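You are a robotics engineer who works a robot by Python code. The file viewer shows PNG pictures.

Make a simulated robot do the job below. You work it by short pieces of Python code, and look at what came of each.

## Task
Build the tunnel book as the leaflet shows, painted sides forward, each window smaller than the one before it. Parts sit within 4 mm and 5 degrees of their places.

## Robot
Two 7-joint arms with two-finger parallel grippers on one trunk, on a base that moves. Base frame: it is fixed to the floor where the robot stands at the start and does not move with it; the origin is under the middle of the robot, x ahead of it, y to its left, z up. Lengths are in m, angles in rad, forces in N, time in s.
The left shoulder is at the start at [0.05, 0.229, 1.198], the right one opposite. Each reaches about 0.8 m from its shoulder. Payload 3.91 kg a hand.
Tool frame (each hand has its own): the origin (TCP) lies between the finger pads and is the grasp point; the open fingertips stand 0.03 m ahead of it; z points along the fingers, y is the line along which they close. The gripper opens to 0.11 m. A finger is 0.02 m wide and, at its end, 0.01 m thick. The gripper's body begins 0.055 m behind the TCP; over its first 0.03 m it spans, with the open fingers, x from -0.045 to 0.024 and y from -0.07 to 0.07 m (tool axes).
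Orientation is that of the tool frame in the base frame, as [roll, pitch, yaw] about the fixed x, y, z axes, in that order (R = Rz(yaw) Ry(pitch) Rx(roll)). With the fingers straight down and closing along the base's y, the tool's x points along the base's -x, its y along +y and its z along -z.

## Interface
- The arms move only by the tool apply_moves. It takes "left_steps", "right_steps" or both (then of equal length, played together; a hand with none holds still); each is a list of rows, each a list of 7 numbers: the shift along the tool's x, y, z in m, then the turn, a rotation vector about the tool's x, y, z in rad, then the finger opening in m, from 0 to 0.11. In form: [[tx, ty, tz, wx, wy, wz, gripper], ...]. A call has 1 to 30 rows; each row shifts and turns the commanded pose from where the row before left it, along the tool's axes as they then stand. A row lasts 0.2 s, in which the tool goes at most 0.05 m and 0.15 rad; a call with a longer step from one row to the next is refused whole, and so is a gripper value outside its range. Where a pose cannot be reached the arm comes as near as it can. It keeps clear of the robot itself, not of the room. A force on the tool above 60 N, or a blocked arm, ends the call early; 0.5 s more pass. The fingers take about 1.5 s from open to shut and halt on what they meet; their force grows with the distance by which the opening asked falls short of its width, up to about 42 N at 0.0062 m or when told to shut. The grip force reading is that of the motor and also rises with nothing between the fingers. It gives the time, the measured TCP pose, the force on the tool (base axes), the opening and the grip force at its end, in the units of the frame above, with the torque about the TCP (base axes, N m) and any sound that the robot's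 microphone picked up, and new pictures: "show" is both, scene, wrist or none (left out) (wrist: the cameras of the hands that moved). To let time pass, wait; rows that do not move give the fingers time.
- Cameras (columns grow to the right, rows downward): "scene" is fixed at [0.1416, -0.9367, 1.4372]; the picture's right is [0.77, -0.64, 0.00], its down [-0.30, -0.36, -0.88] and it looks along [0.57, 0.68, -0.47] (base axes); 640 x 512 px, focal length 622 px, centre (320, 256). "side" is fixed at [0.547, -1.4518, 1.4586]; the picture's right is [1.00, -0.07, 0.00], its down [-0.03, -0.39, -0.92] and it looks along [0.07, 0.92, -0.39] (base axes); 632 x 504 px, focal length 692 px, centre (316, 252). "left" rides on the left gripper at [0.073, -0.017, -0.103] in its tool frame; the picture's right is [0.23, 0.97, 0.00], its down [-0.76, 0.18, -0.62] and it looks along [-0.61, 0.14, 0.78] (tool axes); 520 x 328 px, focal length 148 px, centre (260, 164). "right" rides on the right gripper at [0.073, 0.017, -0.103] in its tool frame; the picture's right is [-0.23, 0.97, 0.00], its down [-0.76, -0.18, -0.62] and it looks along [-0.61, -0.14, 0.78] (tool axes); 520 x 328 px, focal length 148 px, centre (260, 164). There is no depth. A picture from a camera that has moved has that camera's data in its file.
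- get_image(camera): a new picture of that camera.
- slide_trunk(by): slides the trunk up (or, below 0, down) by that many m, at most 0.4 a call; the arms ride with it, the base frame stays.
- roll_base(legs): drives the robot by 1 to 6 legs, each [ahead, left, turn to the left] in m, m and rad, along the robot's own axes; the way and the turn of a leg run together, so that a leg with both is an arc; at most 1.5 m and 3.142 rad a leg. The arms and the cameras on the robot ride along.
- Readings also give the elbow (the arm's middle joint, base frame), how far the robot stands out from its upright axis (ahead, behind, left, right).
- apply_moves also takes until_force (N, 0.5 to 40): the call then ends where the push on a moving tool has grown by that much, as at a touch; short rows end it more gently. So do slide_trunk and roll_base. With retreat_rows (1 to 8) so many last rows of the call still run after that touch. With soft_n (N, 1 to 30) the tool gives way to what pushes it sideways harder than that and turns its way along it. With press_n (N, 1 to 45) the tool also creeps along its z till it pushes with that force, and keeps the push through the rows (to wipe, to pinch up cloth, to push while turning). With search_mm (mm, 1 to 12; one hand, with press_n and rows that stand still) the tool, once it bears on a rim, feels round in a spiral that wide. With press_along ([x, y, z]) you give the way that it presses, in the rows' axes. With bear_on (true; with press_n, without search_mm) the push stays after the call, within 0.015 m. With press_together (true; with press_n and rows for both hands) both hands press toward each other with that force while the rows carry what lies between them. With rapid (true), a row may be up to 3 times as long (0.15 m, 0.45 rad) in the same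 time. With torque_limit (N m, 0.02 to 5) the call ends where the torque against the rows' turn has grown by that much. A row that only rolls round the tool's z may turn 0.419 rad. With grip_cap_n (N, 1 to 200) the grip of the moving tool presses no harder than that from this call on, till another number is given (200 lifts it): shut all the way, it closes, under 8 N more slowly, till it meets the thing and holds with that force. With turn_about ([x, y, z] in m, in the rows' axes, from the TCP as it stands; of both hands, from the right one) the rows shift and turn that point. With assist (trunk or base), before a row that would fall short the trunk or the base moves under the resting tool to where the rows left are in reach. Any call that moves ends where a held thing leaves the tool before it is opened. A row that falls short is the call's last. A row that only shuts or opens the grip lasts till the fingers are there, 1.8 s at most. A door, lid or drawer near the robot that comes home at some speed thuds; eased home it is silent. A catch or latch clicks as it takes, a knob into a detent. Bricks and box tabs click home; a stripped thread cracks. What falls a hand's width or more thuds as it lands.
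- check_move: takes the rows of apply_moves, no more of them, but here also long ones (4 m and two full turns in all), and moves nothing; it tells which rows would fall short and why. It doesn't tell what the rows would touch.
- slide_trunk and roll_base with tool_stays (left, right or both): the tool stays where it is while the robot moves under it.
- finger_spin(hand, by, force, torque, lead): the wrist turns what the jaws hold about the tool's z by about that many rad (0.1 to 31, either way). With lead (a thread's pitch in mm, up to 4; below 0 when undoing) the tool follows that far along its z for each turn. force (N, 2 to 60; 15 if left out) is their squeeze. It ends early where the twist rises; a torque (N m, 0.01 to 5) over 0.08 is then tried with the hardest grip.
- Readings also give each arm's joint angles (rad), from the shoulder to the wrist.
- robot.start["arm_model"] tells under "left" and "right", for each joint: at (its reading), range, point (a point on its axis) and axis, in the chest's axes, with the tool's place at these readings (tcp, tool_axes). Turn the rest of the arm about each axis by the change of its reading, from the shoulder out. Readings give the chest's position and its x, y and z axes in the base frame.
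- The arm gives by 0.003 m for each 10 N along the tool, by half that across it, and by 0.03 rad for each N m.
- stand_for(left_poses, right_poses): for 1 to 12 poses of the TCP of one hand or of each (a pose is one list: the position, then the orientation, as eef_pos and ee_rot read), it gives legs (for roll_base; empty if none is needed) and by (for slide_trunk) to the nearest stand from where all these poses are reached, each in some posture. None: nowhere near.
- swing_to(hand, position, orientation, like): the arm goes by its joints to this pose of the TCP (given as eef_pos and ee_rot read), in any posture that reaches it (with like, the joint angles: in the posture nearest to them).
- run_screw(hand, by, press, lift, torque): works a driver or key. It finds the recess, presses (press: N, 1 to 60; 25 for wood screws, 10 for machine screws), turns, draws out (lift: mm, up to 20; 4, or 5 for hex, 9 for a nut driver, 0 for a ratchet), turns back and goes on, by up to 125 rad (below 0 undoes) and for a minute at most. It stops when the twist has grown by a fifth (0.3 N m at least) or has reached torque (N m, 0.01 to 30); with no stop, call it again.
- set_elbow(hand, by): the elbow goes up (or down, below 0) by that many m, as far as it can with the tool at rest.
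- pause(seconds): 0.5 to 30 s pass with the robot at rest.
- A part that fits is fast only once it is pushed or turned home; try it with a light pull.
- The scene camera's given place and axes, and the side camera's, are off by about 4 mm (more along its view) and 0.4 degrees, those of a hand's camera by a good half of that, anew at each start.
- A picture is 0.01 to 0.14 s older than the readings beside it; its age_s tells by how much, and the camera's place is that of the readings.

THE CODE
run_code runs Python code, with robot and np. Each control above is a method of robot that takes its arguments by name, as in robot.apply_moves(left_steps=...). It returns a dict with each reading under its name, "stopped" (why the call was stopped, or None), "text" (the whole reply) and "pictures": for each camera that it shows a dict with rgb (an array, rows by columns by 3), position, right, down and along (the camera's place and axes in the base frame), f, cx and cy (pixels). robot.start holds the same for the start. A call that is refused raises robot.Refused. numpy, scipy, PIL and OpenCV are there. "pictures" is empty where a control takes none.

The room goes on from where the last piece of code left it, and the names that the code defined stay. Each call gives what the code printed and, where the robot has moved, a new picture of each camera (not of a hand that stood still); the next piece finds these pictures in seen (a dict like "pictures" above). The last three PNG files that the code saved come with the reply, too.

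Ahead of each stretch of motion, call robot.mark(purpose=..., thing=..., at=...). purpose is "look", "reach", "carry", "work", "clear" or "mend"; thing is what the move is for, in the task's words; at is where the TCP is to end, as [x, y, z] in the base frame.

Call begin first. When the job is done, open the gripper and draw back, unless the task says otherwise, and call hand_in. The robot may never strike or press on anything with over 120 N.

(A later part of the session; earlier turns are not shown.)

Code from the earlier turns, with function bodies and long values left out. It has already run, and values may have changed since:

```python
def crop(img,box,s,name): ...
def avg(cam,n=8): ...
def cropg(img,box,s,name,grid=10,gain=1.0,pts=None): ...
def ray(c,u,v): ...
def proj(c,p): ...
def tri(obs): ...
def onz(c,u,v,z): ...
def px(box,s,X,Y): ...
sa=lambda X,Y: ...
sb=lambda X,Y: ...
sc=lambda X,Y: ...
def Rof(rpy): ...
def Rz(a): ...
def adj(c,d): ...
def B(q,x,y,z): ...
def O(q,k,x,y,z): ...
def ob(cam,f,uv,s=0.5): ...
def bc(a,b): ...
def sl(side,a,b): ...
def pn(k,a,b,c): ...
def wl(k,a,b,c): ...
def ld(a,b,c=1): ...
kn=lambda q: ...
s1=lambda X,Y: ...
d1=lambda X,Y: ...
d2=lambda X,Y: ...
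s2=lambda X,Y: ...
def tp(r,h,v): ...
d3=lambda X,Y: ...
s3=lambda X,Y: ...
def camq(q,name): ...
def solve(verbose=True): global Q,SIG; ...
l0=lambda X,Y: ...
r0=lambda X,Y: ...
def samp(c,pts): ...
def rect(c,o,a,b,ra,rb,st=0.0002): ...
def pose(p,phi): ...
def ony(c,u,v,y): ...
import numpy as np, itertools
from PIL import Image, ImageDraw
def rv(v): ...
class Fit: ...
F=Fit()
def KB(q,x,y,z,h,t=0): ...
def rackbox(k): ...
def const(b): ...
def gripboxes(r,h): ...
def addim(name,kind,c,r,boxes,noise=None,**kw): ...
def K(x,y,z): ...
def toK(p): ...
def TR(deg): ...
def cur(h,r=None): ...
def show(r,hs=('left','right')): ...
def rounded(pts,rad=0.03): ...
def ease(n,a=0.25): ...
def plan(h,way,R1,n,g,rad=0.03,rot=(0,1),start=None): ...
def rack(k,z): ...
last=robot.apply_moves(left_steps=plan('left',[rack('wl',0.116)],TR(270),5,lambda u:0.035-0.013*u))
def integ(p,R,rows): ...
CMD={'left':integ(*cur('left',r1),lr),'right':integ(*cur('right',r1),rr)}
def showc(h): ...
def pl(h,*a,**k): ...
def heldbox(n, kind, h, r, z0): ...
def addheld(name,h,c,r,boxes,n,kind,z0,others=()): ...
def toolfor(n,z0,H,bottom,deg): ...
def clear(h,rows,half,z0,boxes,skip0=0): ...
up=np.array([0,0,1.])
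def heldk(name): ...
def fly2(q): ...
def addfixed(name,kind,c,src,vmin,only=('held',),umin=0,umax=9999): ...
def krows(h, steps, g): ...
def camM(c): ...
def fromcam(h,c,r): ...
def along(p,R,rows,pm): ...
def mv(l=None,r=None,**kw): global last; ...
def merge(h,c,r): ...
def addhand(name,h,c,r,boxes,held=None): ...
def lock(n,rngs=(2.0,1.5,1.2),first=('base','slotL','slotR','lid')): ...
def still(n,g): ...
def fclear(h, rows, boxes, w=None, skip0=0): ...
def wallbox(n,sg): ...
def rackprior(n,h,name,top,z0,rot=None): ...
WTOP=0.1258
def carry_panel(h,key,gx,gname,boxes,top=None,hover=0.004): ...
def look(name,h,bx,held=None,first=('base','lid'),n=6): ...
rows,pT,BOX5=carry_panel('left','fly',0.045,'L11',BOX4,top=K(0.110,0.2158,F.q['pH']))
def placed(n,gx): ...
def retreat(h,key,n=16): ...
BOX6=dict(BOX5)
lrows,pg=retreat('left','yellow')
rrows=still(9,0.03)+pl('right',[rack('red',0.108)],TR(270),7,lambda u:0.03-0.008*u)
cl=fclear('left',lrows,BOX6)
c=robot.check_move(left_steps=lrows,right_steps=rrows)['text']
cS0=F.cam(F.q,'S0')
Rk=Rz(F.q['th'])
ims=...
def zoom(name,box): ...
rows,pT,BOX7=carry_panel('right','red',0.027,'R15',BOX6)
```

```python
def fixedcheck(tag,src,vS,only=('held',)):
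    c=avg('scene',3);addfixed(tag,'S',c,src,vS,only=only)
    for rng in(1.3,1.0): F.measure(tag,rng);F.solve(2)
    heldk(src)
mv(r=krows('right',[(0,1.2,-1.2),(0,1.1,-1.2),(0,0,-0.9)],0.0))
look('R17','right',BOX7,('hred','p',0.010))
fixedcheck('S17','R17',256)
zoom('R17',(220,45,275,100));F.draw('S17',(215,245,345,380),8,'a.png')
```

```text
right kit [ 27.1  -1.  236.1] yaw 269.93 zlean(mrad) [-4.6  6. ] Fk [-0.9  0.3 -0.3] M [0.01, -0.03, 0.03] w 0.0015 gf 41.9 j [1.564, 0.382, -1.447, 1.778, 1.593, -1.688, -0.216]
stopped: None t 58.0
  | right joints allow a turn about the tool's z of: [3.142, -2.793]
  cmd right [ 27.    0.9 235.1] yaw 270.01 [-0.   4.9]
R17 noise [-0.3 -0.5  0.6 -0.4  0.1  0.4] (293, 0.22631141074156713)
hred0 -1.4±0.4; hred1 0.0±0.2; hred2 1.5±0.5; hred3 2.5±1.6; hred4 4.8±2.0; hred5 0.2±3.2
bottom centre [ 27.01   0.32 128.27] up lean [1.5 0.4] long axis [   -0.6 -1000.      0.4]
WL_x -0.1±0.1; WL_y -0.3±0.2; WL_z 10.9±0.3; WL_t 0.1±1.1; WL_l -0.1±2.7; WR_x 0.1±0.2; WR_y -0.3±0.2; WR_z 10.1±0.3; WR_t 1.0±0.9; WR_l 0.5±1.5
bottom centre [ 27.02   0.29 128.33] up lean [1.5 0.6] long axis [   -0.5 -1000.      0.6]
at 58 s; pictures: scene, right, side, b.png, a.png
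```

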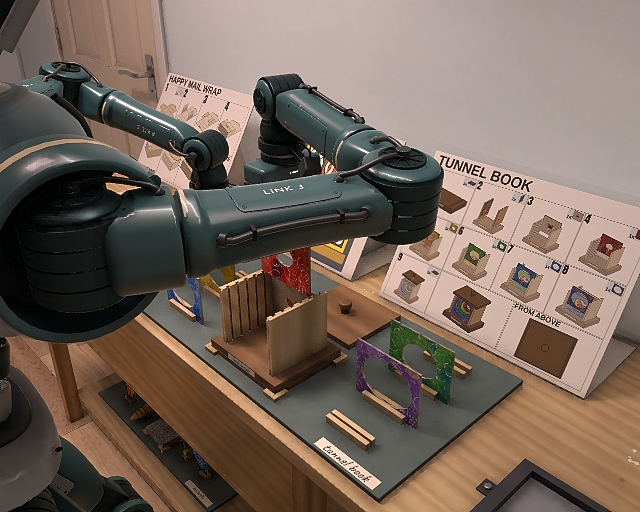

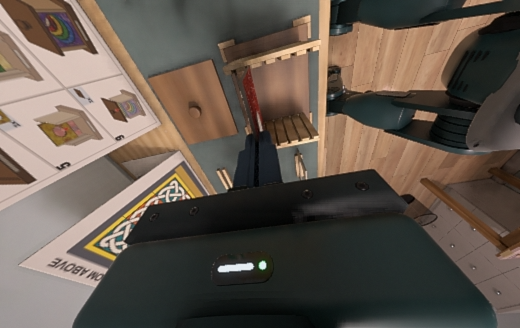

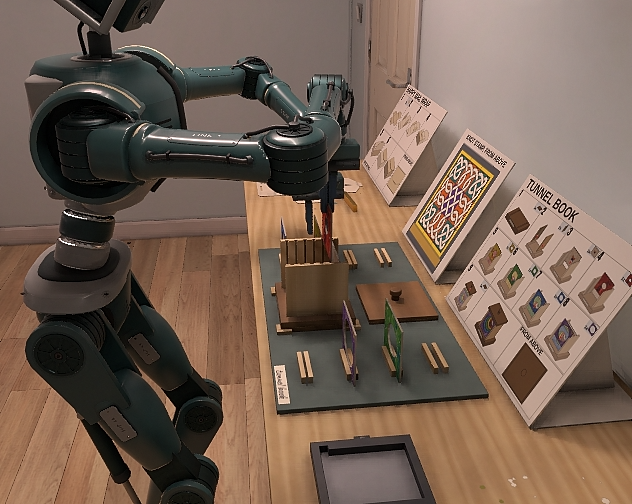

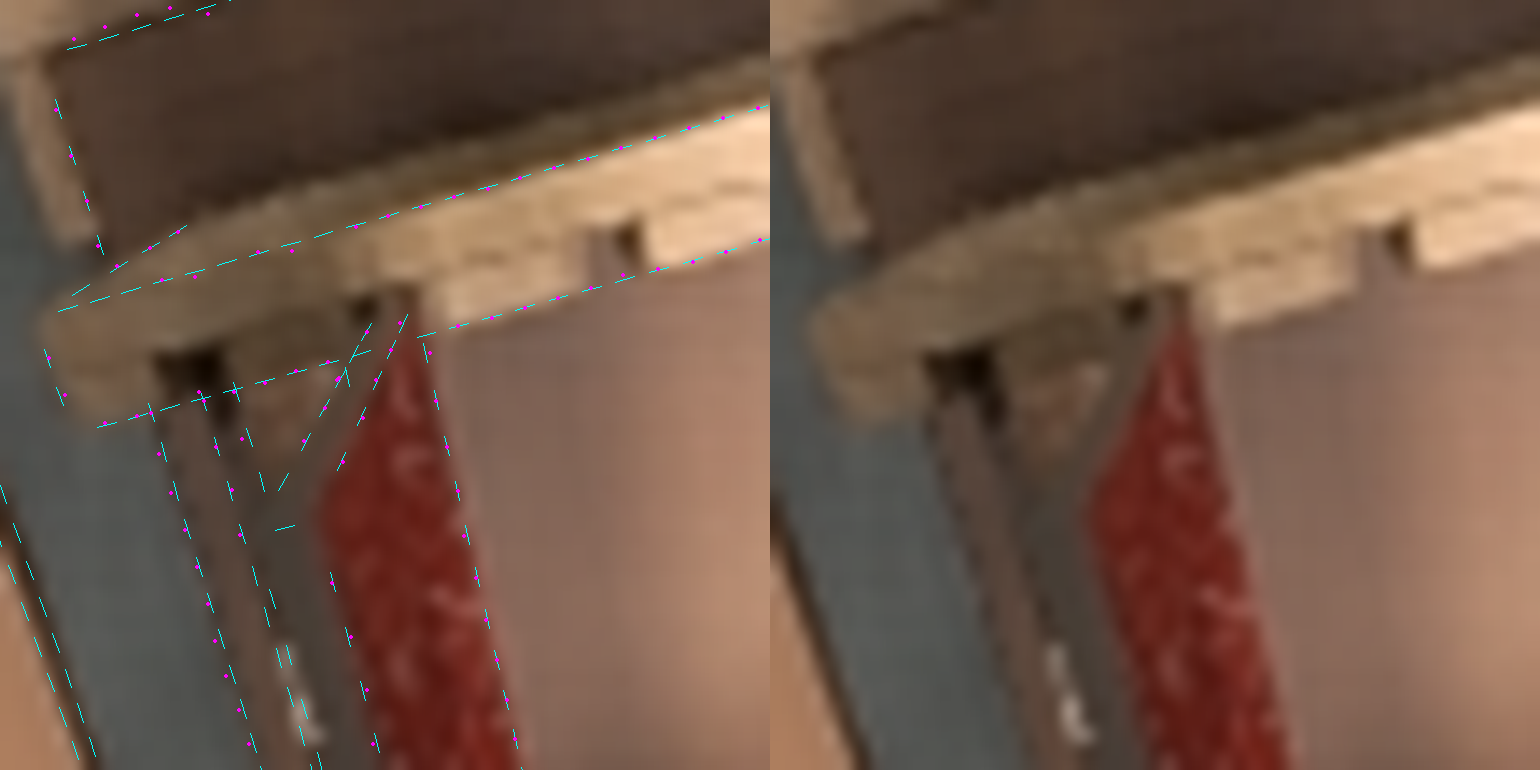

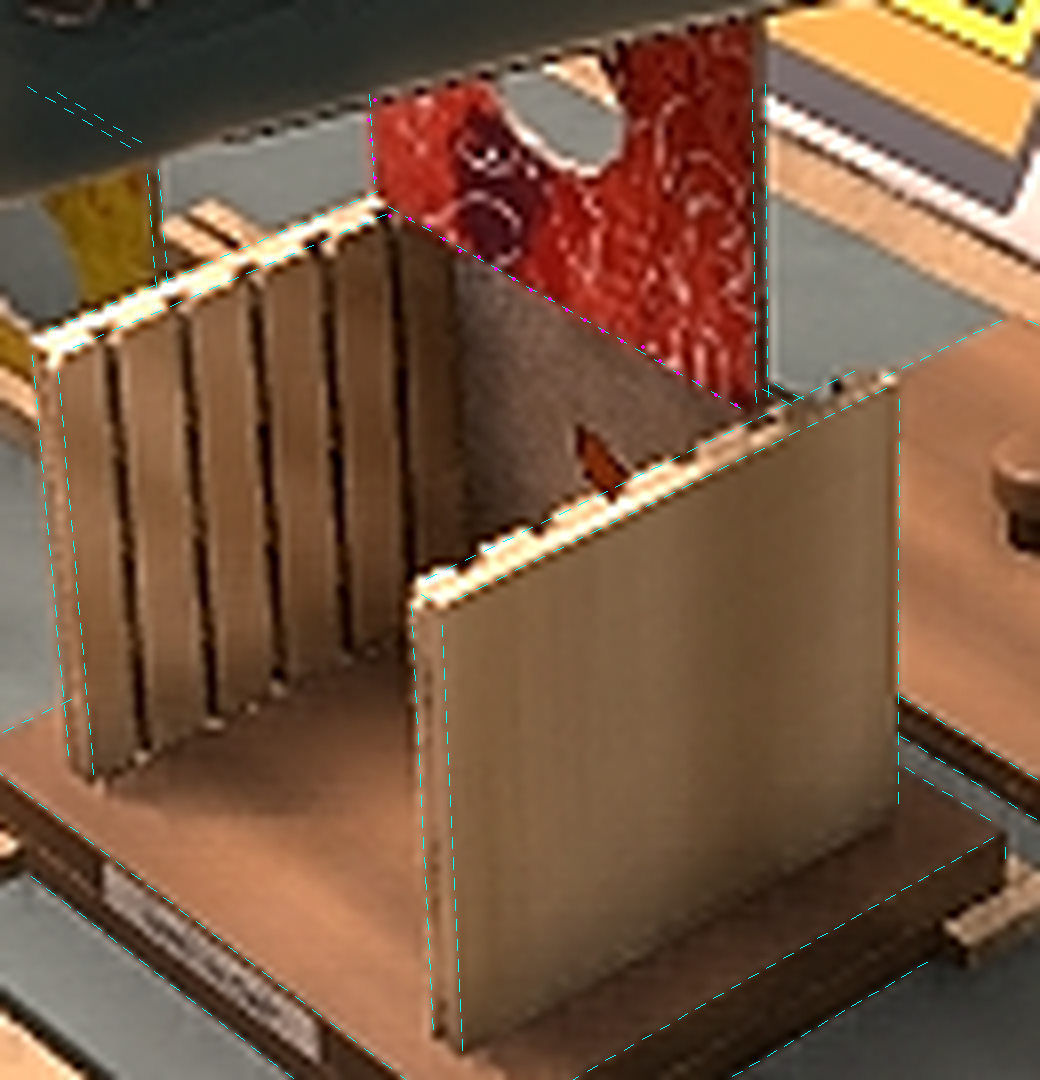

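```python
def slide(h,dx,dy,zb):
    # zb: present height of the panel's lower edge (mm, kit)
    rest=zb-21.9+3-7.0-7.5;n=int(np.ceil(rest/4.9))
    return krows(h,[(dx,dy,-0.8),(0,0,-1),(0,0,-1.2),(0,0,-1.5),(0,0,-2.5)]+[(0,0,-rest/n)]*n+[(0,0,-2.5)]*3,0.0)
robot.mark(purpose='carry',thing='red panel',at=[float(x) for x in K(0.027,0,0.130)])
mv(r=slide('right',0,-0.55,128.3),until_force=4)
look('R18','right',BOX7,('hred','p',0.010),n=4)
F.draw('R18',(120,0,400,200),5,'a.png',gain=1.1)
```

```text
right kit [ 26.2  -0.9 130.5] yaw 269.94 zlean(mrad) [-4.6  6. ] Fk [ 0.2  0.4 -0.3] M [-0.04, 0.01, -0.04] w 0.0015 gf 42.4 j [1.379, 0.384, -1.58, 1.758, 1.386, -1.524, -0.236]
stopped: stopped in row 28 (right hand): the force on the tool changed by as much as was asked; the commanded pose now lies on the row's line, as far along as the tool got t 64.3
  | right joints allow a turn about the tool's z of: [3.316, -2.793]
  | stopped in row 28 (right hand): the force on the tool changed by as much as was asked; the commanded pose now lies on the row's line, as far along as the tool got
  cmd right [ 27.    0.3 130.5] yaw 270.02 [-0.   4.9]
R18 noise [ 0.3 -0.4 -0.3 -0.1  2.2  1. ] (427, 0.24066690922204184)
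hred0 -1.4±0.3; hred1 -0.0±0.2; hred2 1.5±0.4; hred3 2.0±1.5; hred4 5.0±1.9; hred5 -0.0±2.7
bottom centre [26.78  0.34 21.28] up lean [3.3 0.2] long axis [    0.8 -1000.      0.2]
WL_x -0.1±0.1; WL_y -0.3±0.2; WL_z 10.9±0.3; WL_t 0.1±1.1; WL_l -0.6±2.7; WR_x 0.0±0.1; WR_y -0.3±0.1; WR_z 10.2±0.3; WR_t 0.9±0.7; WR_l -0.1±1.1
at 64 s; pictures: scene, right, side, a.png
```

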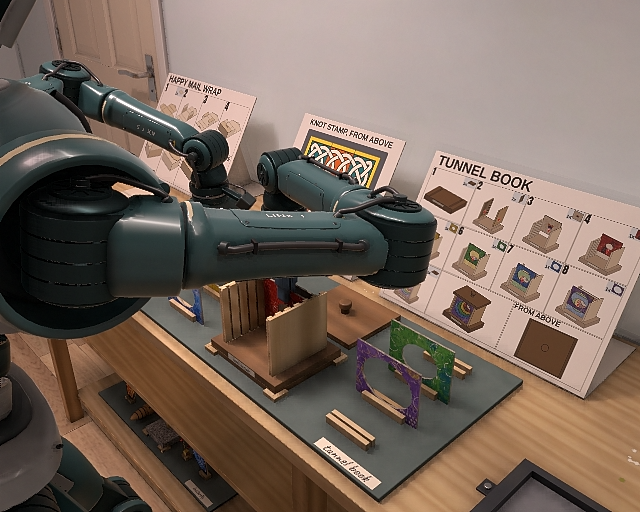

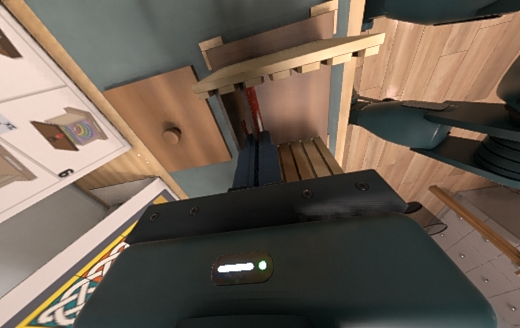

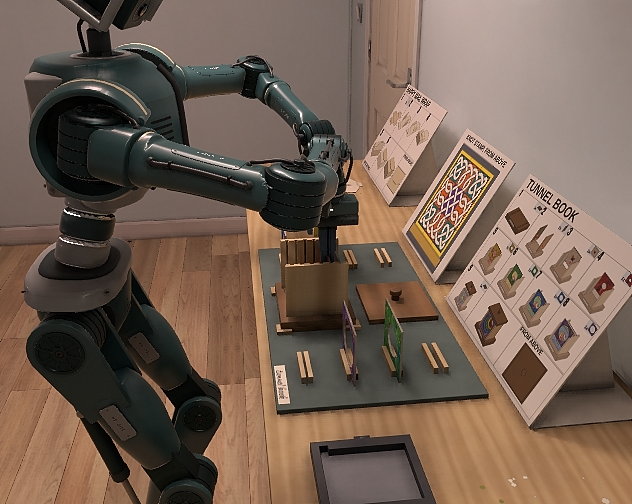

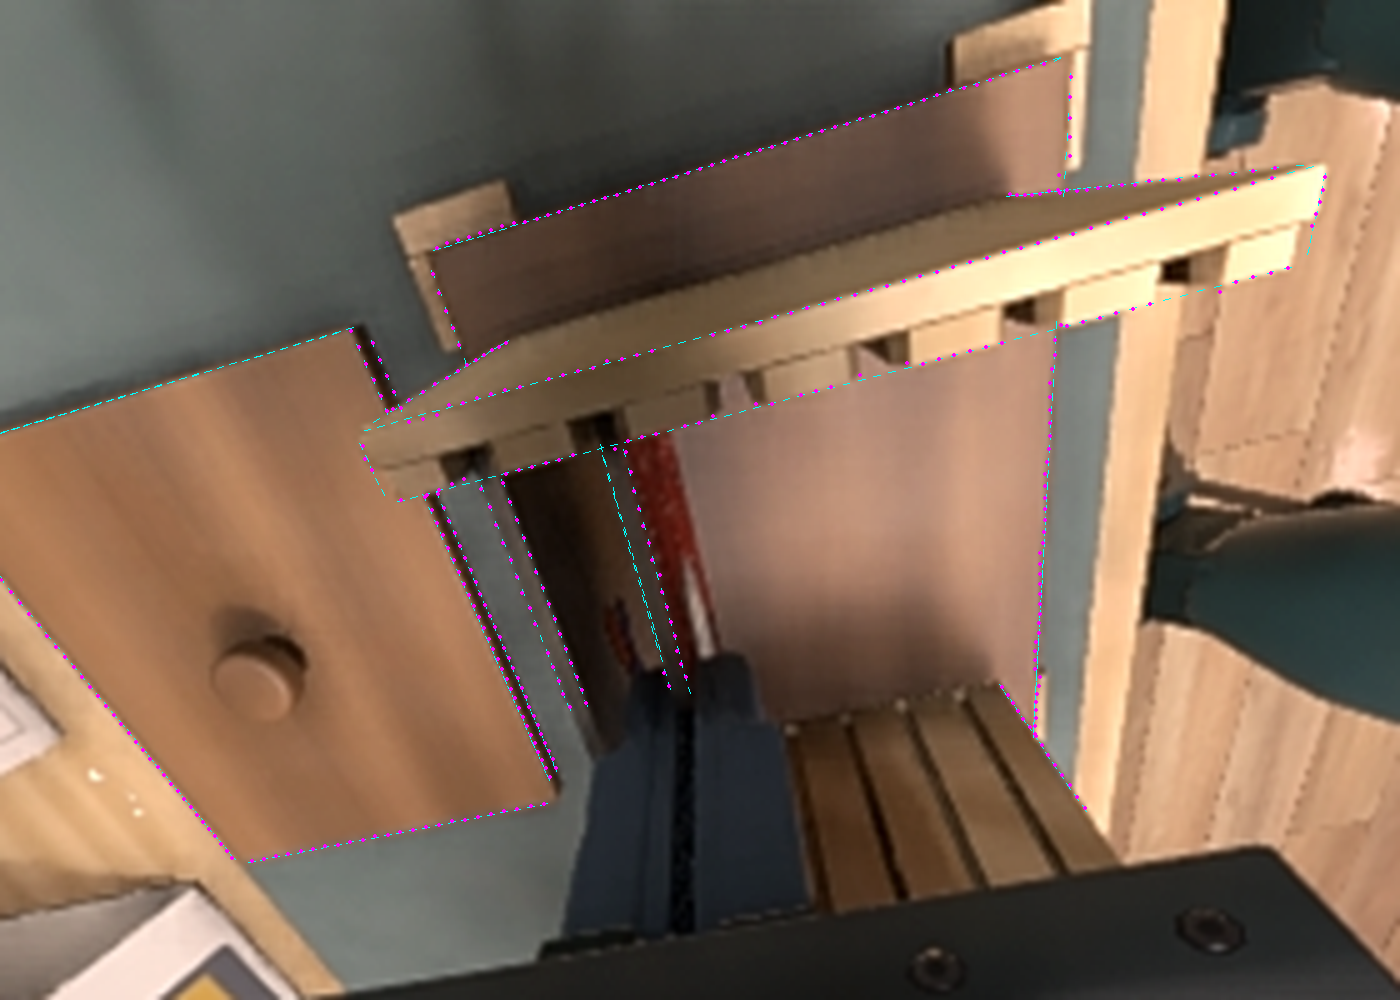

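```python
def carry_panel(h,key,gx,gname,boxes,ff=(0,0),hover=0.003):
    n='h'+key;rackprior(n,h,gname,rack(key,F.q['pH']),0.010)
    bx={k:v for k,v in boxes.items() if k!=key}
    pT,RT=toolfor(n,0.010,F.q['pH'],K(gx+ff[0]/1000,-0.00025+ff[1]/1000,WTOP+hover),270)
    p0=CMD[h][0];k0=toK(p0);kT=toK(pT)
    rows=pl(h,[K(k0[0],k0[1]*0.97,0.265),K(kT[0],kT[1],0.272),pT],RT,18,0.0,rad=[0.05,0.03])
    cl=clear(h,rows[:-3],[0.0594,0.0015,0.097],0.010,bx);print(cl)
    assert min([v[0] for k,v in cl.items()]+[1])>0.012
    return rows,pT,bx
def track(h,rows):
    p,R=CMD[h];o=[]
    for r in rows: p,R=integ(p,R,[r]);o.append(toK(p))
    return np.array(o)
def swap(hout,done,nxt,hin,key,gx,gname,boxes,ff,out=None):
    orow,pg=out or retreat(hout,nxt)
    irow,pT,bx=carry_panel(hin,key,gx,gname,boxes,ff)
    irow=still(3,0.0)+irow;orow=orow+still(len(irow)-len(orow),orow[-1][6])
    cl=fclear(hout,orow,bx);print(cl)
    assert min([v[0] for k,v in cl.items() if k[0]!='P']+[1])>0.007
    R={hout:orow,hin:irow};gap=(track('left',R['left'])-track('right',R['right']))[:,1].min();print('gap',gap);assert gap>0.19
    c=robot.check_move(left_steps=R['left'],right_steps=R['right'])['text'];print(c);assert 'every row' in c
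    robot.mark(purpose='clear',thing=done+' panel',at=[float(x) for x in CMD[hout][0]+up*0.06])
    G={hout:still(1,0.007),hin:still(1,0.0)};mv(l=G['left'],r=G['right'])
    assert 0.0005<last[hin+'_grip_width']<0.005 and last[hout+'_grip_width']>0.006
    robot.mark(purpose='carry',thing=key+' panel',at=[float(x) for x in pT])
    mv(l=R['left'],r=R['right'])
    return bx
BOX7['Pred']=placed('Pred',0.027)
BOX8=swap('right','red','green','left','yellow',0.009,'L15',BOX7,(-1.2,1.7))
look('R19','right',BOX8,first=('base','lid','green','purple'),n=4)
look('L19','left',BOX8,('hyellow','p',0.010))
F.draw('L19',(160,0,440,200),5,'a.png',gain=1.1);zoom('L19',(245,45,300,100));F.draw('R19',(160,0,440,200),4,'c.png')
```

```text
prior [-0.8348  0.1399  0.3849] [-1.3848  1.7252  5.9582]
{'WL': (np.float64(0.0292), 14), 'WR': (np.float64(0.03), 14), 'Pred': (np.float64(0.0396), 14)}
{'green': (0.0094, 13), 'WR': (0.0338, 6), 'Pfly': (0.0029, 1), 'Pred': (0.0019, 0)}
gap 0.21451075569960365
every row is in reach
left kit [ 35.  213.2 108.4] yaw 270.34 zlean(mrad) [0.6 2. ] Fk [0.  0.1 0.6] M [0.01, -0.01, 0.0] w 0.0016 gf 42.6 j [1.527, 0.794, -1.834, 1.934, -1.709, 1.309, -0.36]
right kit [ 26.3  -1.  130.3] yaw 269.94 zlean(mrad) [-4.6  6. ] Fk [ 0.4  0.1 -0.1] M [-0.01, 0.01, 0.0] w 0.0072 gf 0.1 j [1.379, 0.384, -1.58, 1.758, 1.386, -1.524, -0.236]
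stopped: None t 65.1
  | left_mean force: [0.02, -0.27, -0.2]
  | right_mean force: [-0.27, 0.32, 0.15]
  | left joints allow a turn about the tool's z of: [2.618, -3.316]
  | right joints allow a turn about the tool's z of: [3.316, -2.793]
  cmd left [ 35.2 214.8 107.6] yaw 270.03 [-0.  0.]
  cmd right [ 27.    0.3 130.4] yaw 270.03 [-0.   4.9]
left kit [  8.7  -1.3 238.1] yaw 270.40 zlean(mrad) [0.6 2. ] Fk [ 0.1  0.2 -0.4] M [0.01, 0.03, 0.01] w 0.0016 gf 42.1 j [1.744, 0.168, -1.651, 1.674, -1.408, 1.504, -0.028]
right kit [ 110.6 -216.4  108. ] yaw 269.94 zlean(mrad) [-4.6  6. ] Fk [ 1.1  0.4 -0.3] M [0.0, 0.01, -0.01] w 0.0221 gf 0.1 j [1.347, 0.789, -1.546, 1.525, 1.424, -1.429, -0.869]
stopped: None t 69.6
  | left joints allow a turn about the tool's z of: [2.967, -3.665]
  | right joints allow a turn about the tool's z of: [3.84, -2.094]
  cmd left [  7.8   0.6 236.3] yaw 270.00 [-0.   1.7]
  cmd right [ 110.3 -215.   107.5] yaw 270.00 [-0. -0.]
R19 noise [ 0.1  0.4 -0.6  0.2 -0.2 -0.1] (156, 0.15534983930572466)
WL_x -0.1±0.1; WL_y -0.3±0.2; WL_z 10.9±0.3; WL_t 0.1±1.1; WL_l -0.7±2.7; WR_x 0.0±0.1; WR_y -0.2±0.1; WR_z 10.2±0.3; WR_t 0.9±0.7; WR_l -0.1±1.1
L19 noise [ 0.   0.5 -0.1 -0.1 -0.5 -0.5] (393, 0.16683332087720215)
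hyellow0 -0.9±0.3; hyellow1 -0.0±0.2; hyellow2 0.4±0.5; hyellow3 -0.6±2.1; hyellow4 1.7±2.0; hyellow5 -0.9±3.2
bottom centre [  9.02   0.02 130.02] up lean [-1.4  0. ] long axis [    8.1 -1000.      0. ]
WL_x -0.1±0.1; WL_y -0.3±0.2; WL_z 10.9±0.3; WL_t 0.5±1.1; WL_l -0.4±2.6; WR_x 0.0±0.1; WR_y -0.3±0.1; WR_z 10.1±0.3; WR_t 1.1±0.7; WR_l -0.2±1.1
at 70 s; pictures: scene, right, left, side, a.png, b.png, c.png
```

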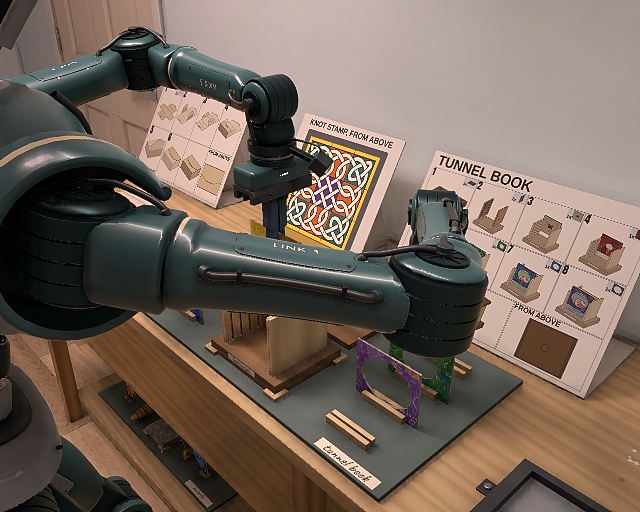

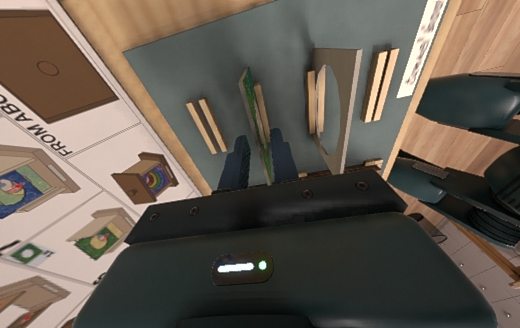

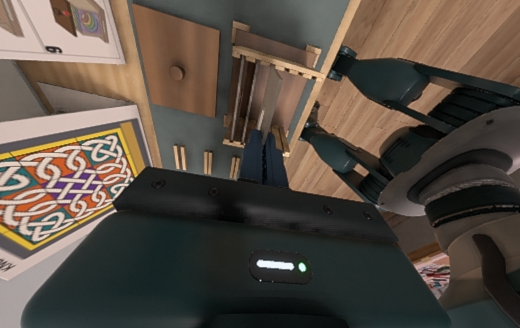

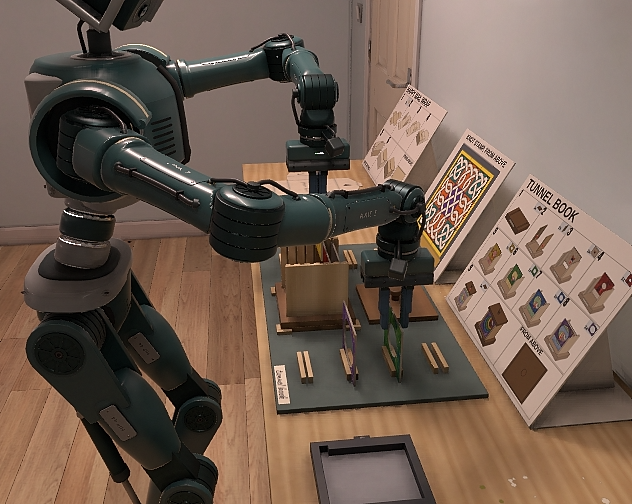

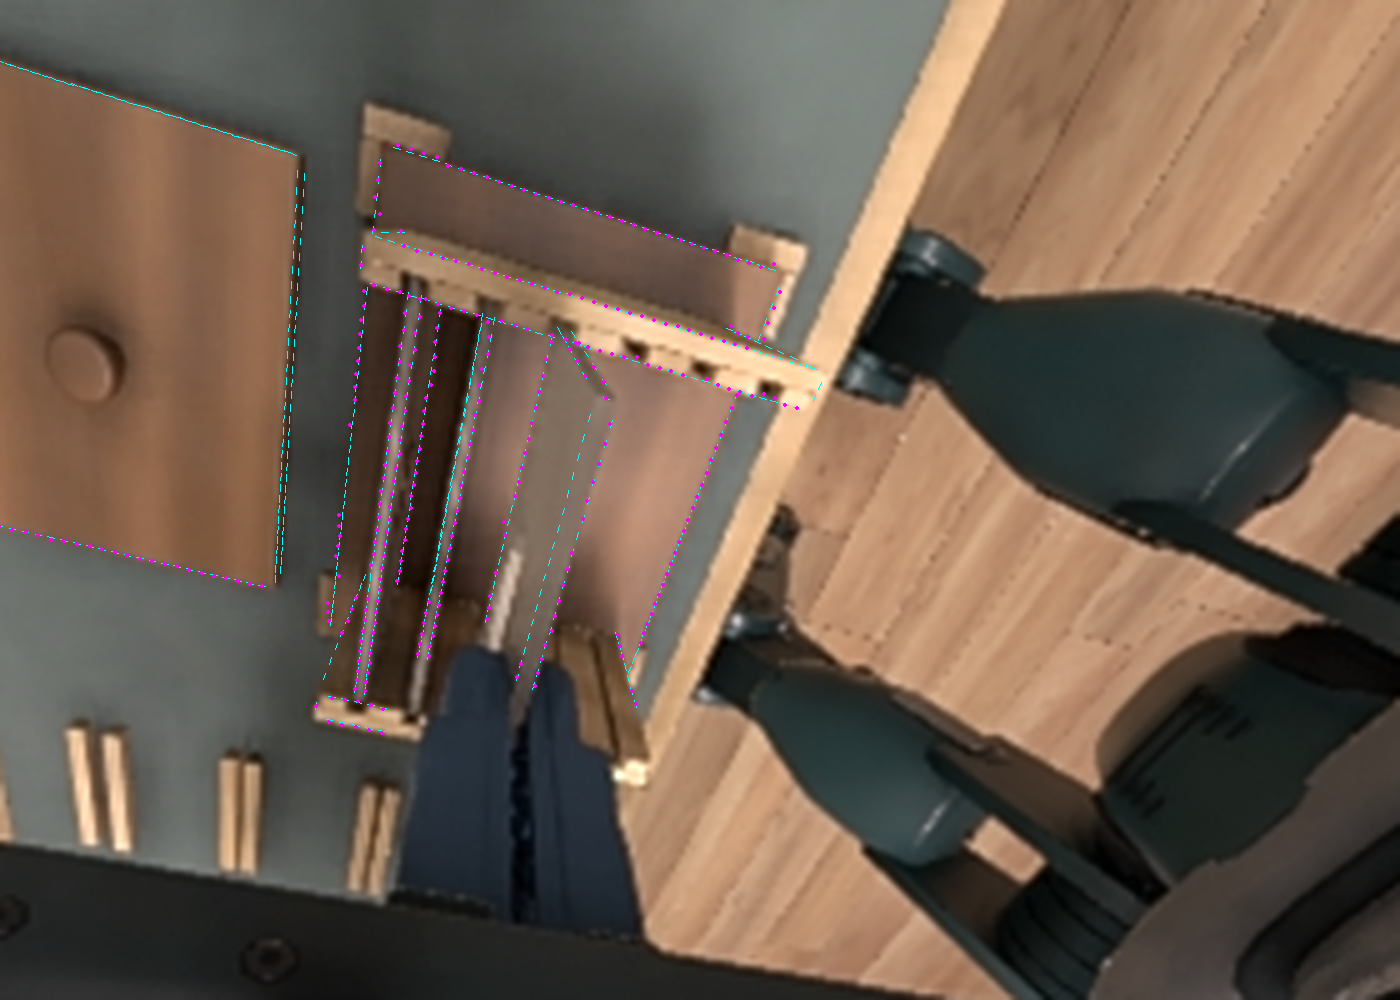

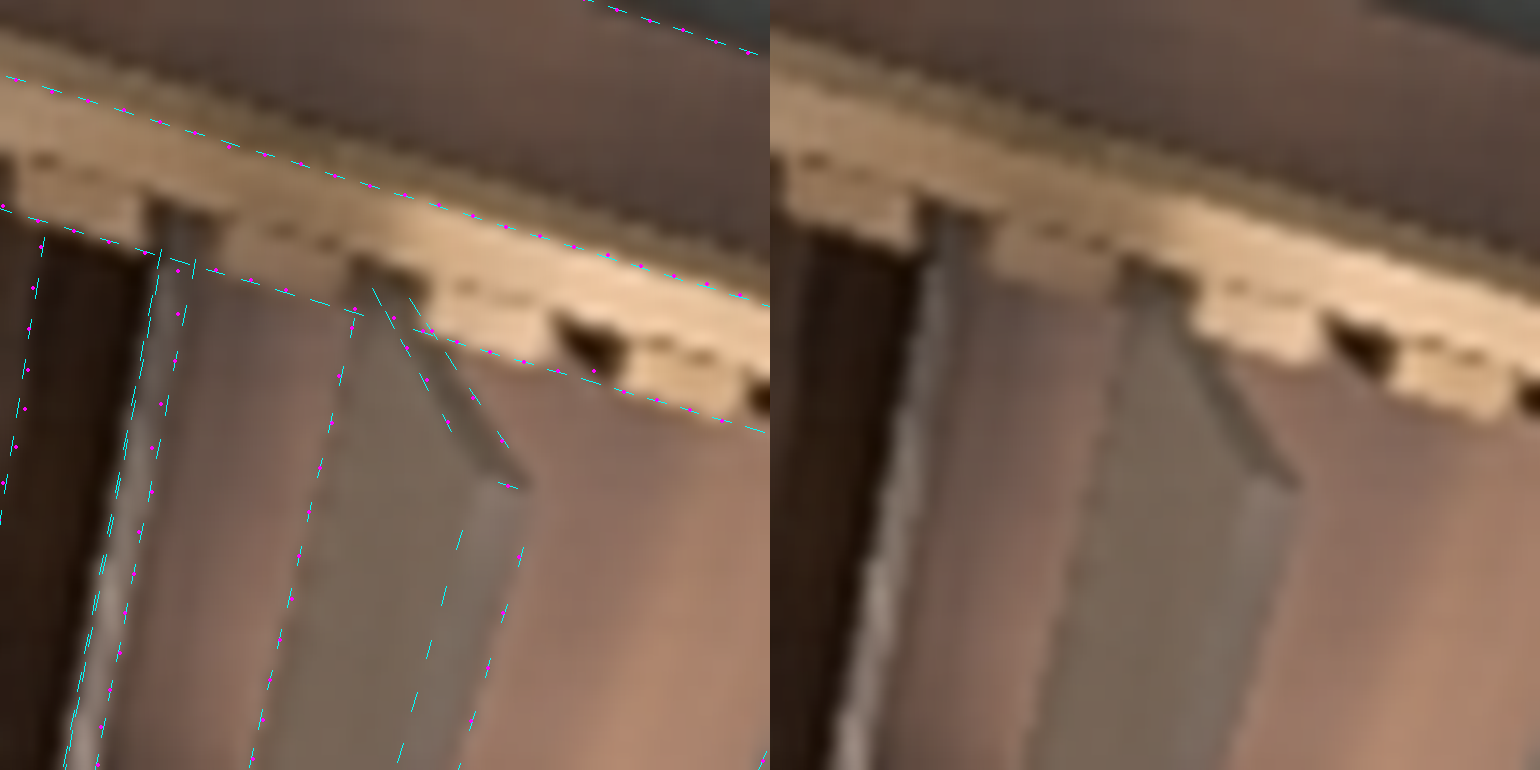

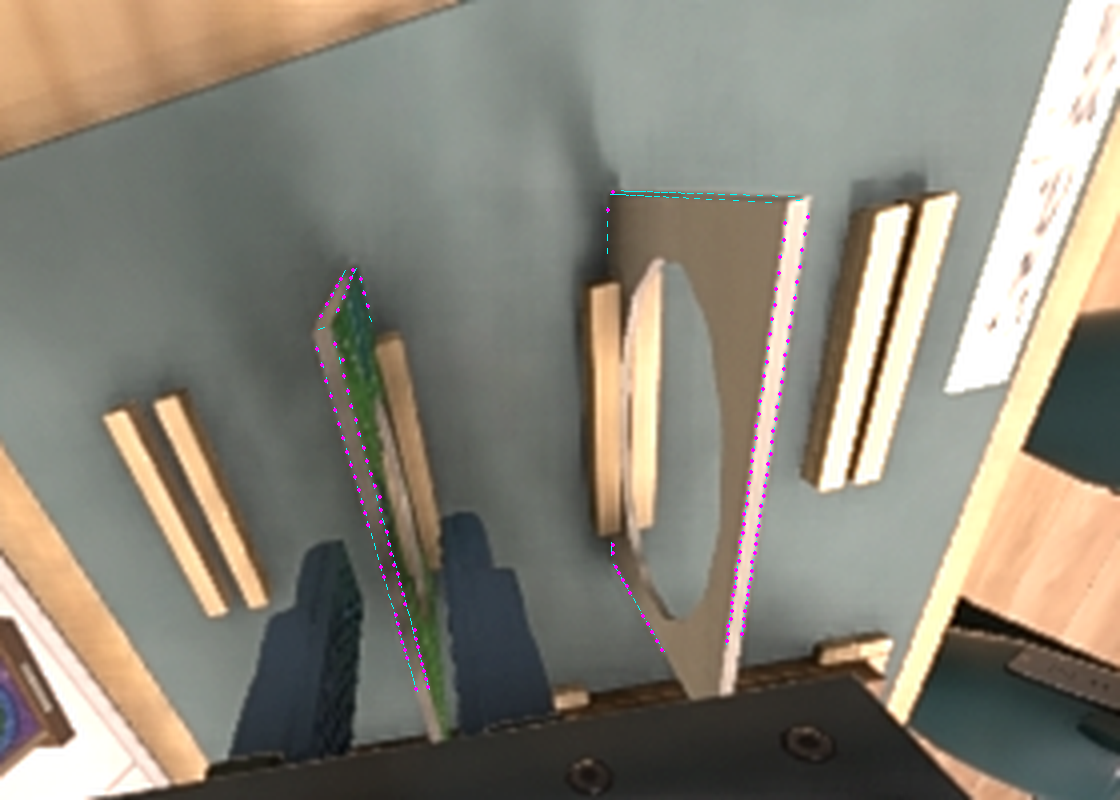

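```python
robot.mark(purpose='carry',thing='yellow panel',at=[float(x) for x in K(0.009,0,0.130)])
mv(l=slide('left',0,-0.25,130.0),until_force=4)
look('L20','left',BOX8,('hyellow','p',0.010),n=4)
F.draw('L20',(160,0,440,200),5,'a.png',gain=1.1)
```

```text
left kit [  8.4  -0.2 130.7] yaw 270.34 zlean(mrad) [0.6 2. ] Fk [ 0.4  0.4 -0.2] M [0.03, 0.0, 0.0] w 0.0016 gf 42.0 j [1.58, 0.141, -1.812, 1.651, -1.583, 1.333, -0.012]
stopped: stopped in row 28 (left hand): the force on the tool changed by as much as was asked; the commanded pose now lies on the row's line, as far along as the tool got t 75.8
  | left joints allow a turn about the tool's z of: [2.967, -2.967]
  | stopped in row 28 (left hand): the force on the tool changed by as much as was asked; the commanded pose now lies on the row's line, as far along as the tool got
  cmd left [  7.8   0.4 130.7] yaw 270.00 [-0.   1.7]
L20 noise [ 0.1 -0.6 -0.9 -0.4  0.7 -0.5] (532, 0.22873730518518137)
hyellow0 -0.8±0.3; hyellow1 -0.1±0.2; hyellow2 0.4±0.5; hyellow3 -0.9±1.8; hyellow4 1.8±2.0; hyellow5 -1.2±2.8
bottom centre [ 8.82 -0.01 22.34] up lean [-0.2 -0.3] long axis [    7.2 -1000.     -0.3]
WL_x -0.2±0.1; WL_y -0.3±0.2; WL_z 10.9±0.3; WL_t 0.5±1.1; WL_l -0.8±2.6; WR_x 0.1±0.1; WR_y -0.3±0.1; WR_z 10.2±0.2; WR_t 1.4±0.6; WR_l -0.3±1.0
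at 76 s; pictures: scene, left, side, a.png
```

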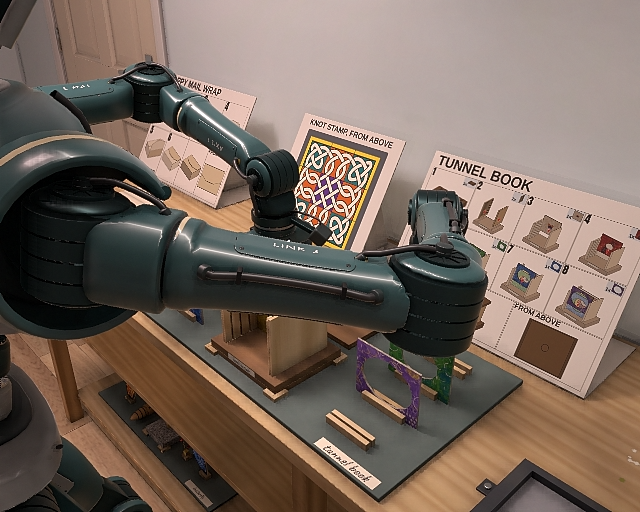

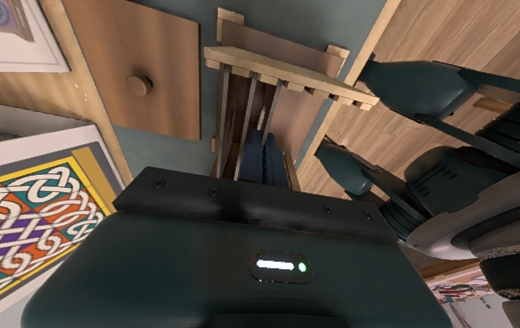

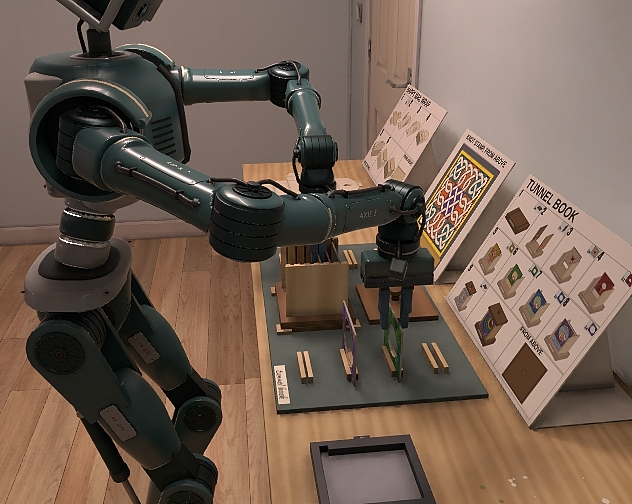

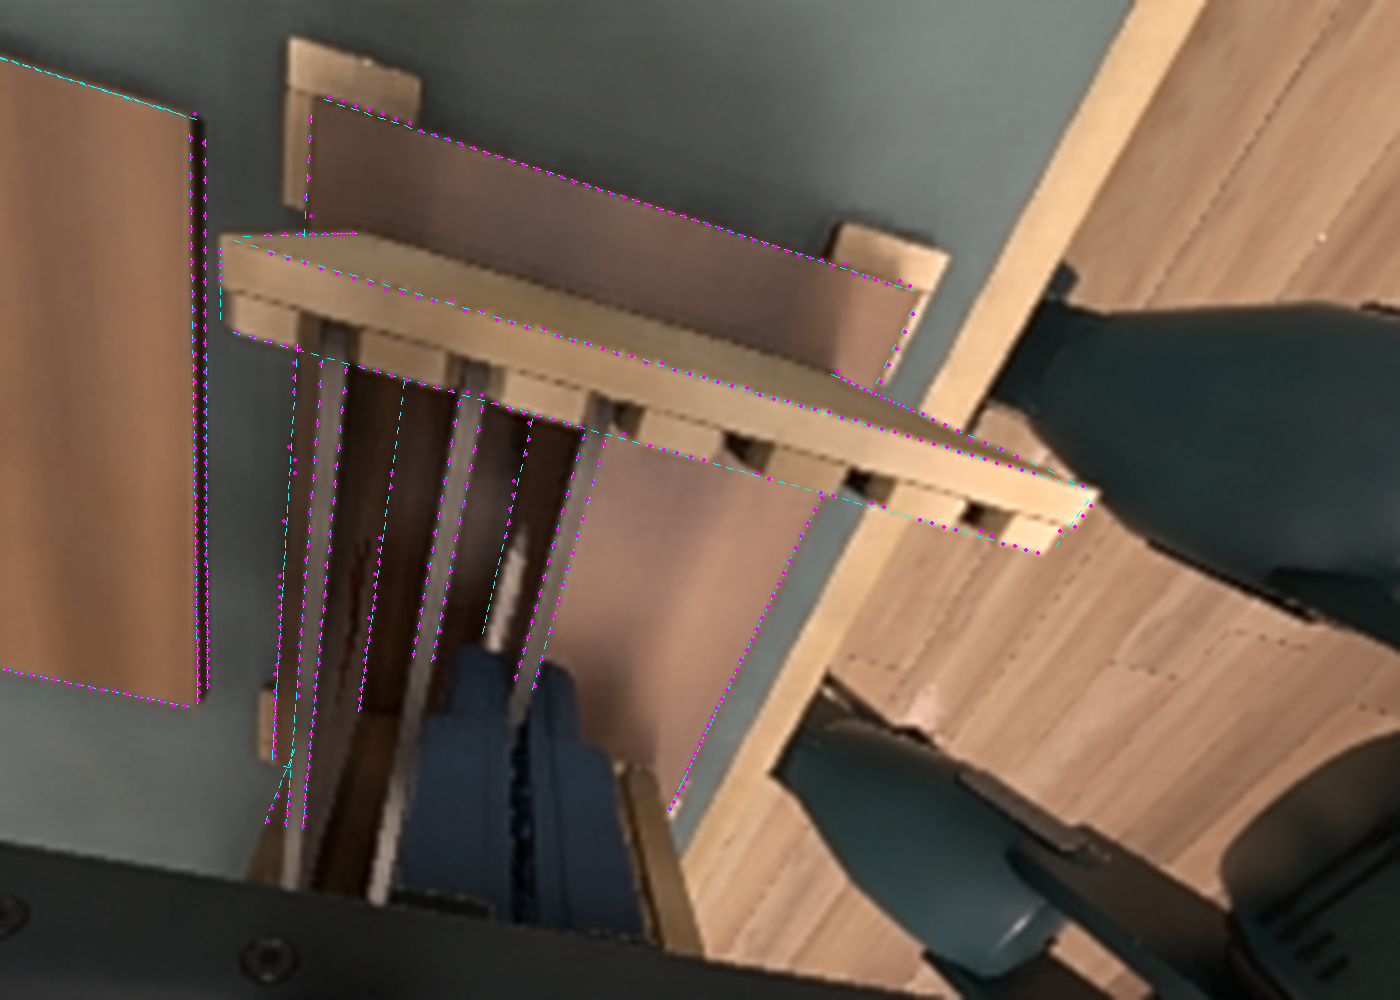

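```python
BOX8['Pyellow']=placed('Pyellow',0.009)
BOX9=swap('left','yellow','blue','right','green',-0.009,'R19',BOX8,(0,2.0))
look('L21','left',BOX9,first=('base','lid','blue'),n=4)
look('R21','right',BOX9,('hgreen','p',0.010))
F.draw('R21',(120,0,400,200),5,'a.png',gain=1.1);zoom('R21',(220,45,275,100));F.draw('L21',(160,0,440,200),4,'c.png')
```

```text
prior [-0.8233  0.3615 -0.3255] [ 3.9499  4.8522 -0.0288]
{'WL': (np.float64(0.0306), 14), 'WR': (np.float64(0.0308), 14), 'Pyellow': (np.float64(0.0393), 14)}
{'blue': (0.0094, 13), 'WL': (0.0332, 6), 'Pfly': (0.0159, 0), 'Pred': (0.0036, 1), 'Pyellow': (0.0007, 0)}
gap 0.21416915828171093
every row is in reach
left kit [  8.5  -0.2 130.5] yaw 270.35 zlean(mrad) [0.6 2. ] Fk [ 0.4 -0.7  1.4] M [-0.03, -0.01, -0.04] w 0.0076 gf 0.1 j [1.58, 0.141, -1.812, 1.651, -1.581, 1.333, -0.012]
right kit [ 110.7 -216.3  108. ] yaw 269.95 zlean(mrad) [-3.6  6. ] Fk [ 0.2 -0.3  0.1] M [0.0, 0.0, 0.02] w 0.002 gf 41.8 j [1.347, 0.789, -1.546, 1.525, 1.422, -1.428, -0.869]
stopped: None t 76.6
  | left_mean force: [0.02, 0.03, 0.11]
  | right_mean force: [0.3, -0.29, 0.16]
  | left joints allow a turn about the tool's z of: [2.967, -2.967]
  | right joints allow a turn about the tool's z of: [3.84, -2.094]
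  cmd left [  7.8   0.4 130.6] yaw 270.01 [-0.   1.7]
  cmd right [ 110.3 -214.9  107.4] yaw 270.01 [-0. -0.]
left kit [-40.5 215.  107.7] yaw 270.35 zlean(mrad) [1.6 1. ] Fk [-0.7  0.6 -0.8] M [-0.03, -0.01, -0.02] w 0.0223 gf 0.1 j [1.552, 0.873, -1.922, 2.211, -1.806, 1.288, -0.147]
right kit [ -9.5  -1.6 236.1] yaw 269.95 zlean(mrad) [-4.6  6. ] Fk [ 0.7 -0.   0.1] M [0.01, -0.01, -0.01] w 0.002 gf 42.3 j [1.567, 0.412, -1.468, 1.922, 1.606, -1.663, -0.103]
stopped: None t 81.3
  | left joints allow a turn about the tool's z of: [2.793, -3.142]
  | right joints allow a turn about the tool's z of: [3.142, -2.793]
  cmd left [-39.9 215.1 107.5] yaw 270.00 [-0. -0.]
  cmd right [ -9.    0.9 235.5] yaw 270.00 [-0.   4.9]
L21 noise [-0.2  0.5  0.2  0.  -0.3 -0. ] (67, 0.16909048894880818)
WL_x -0.2±0.1; WL_y -0.3±0.2; WL_z 10.9±0.3; WL_t 0.5±1.1; WL_l -0.8±2.6; WR_x 0.0±0.1; WR_y -0.3±0.1; WR_z 10.2±0.2; WR_t 1.4±0.6; WR_l -0.3±1.0
R21 noise [-0.1  0.3 -0.3  0.6  1.9  0.8] (372, 0.23210648683767798)
hgreen0 -0.7±0.4; hgreen1 0.4±0.2; hgreen2 -0.2±0.5; hgreen3 2.5±2.1; hgreen4 4.7±2.0; hgreen5 4.1±3.4
bottom centre [ -9.65  -0.25 129.  ] up lean [ 2.5 -0.5] long axis [   -4.2 -1000.     -0.5]
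WL_x -0.2±0.1; WL_y -0.3±0.2; WL_z 10.9±0.3; WL_t 0.7±1.1; WL_l -1.0±2.6; WR_x 0.0±0.1; WR_y -0.3±0.1; WR_z 10.2±0.2; WR_t 1.5±0.6; WR_l -0.2±0.9
at 81 s; pictures: scene, right, left, side, a.png, b.png, c.png
```

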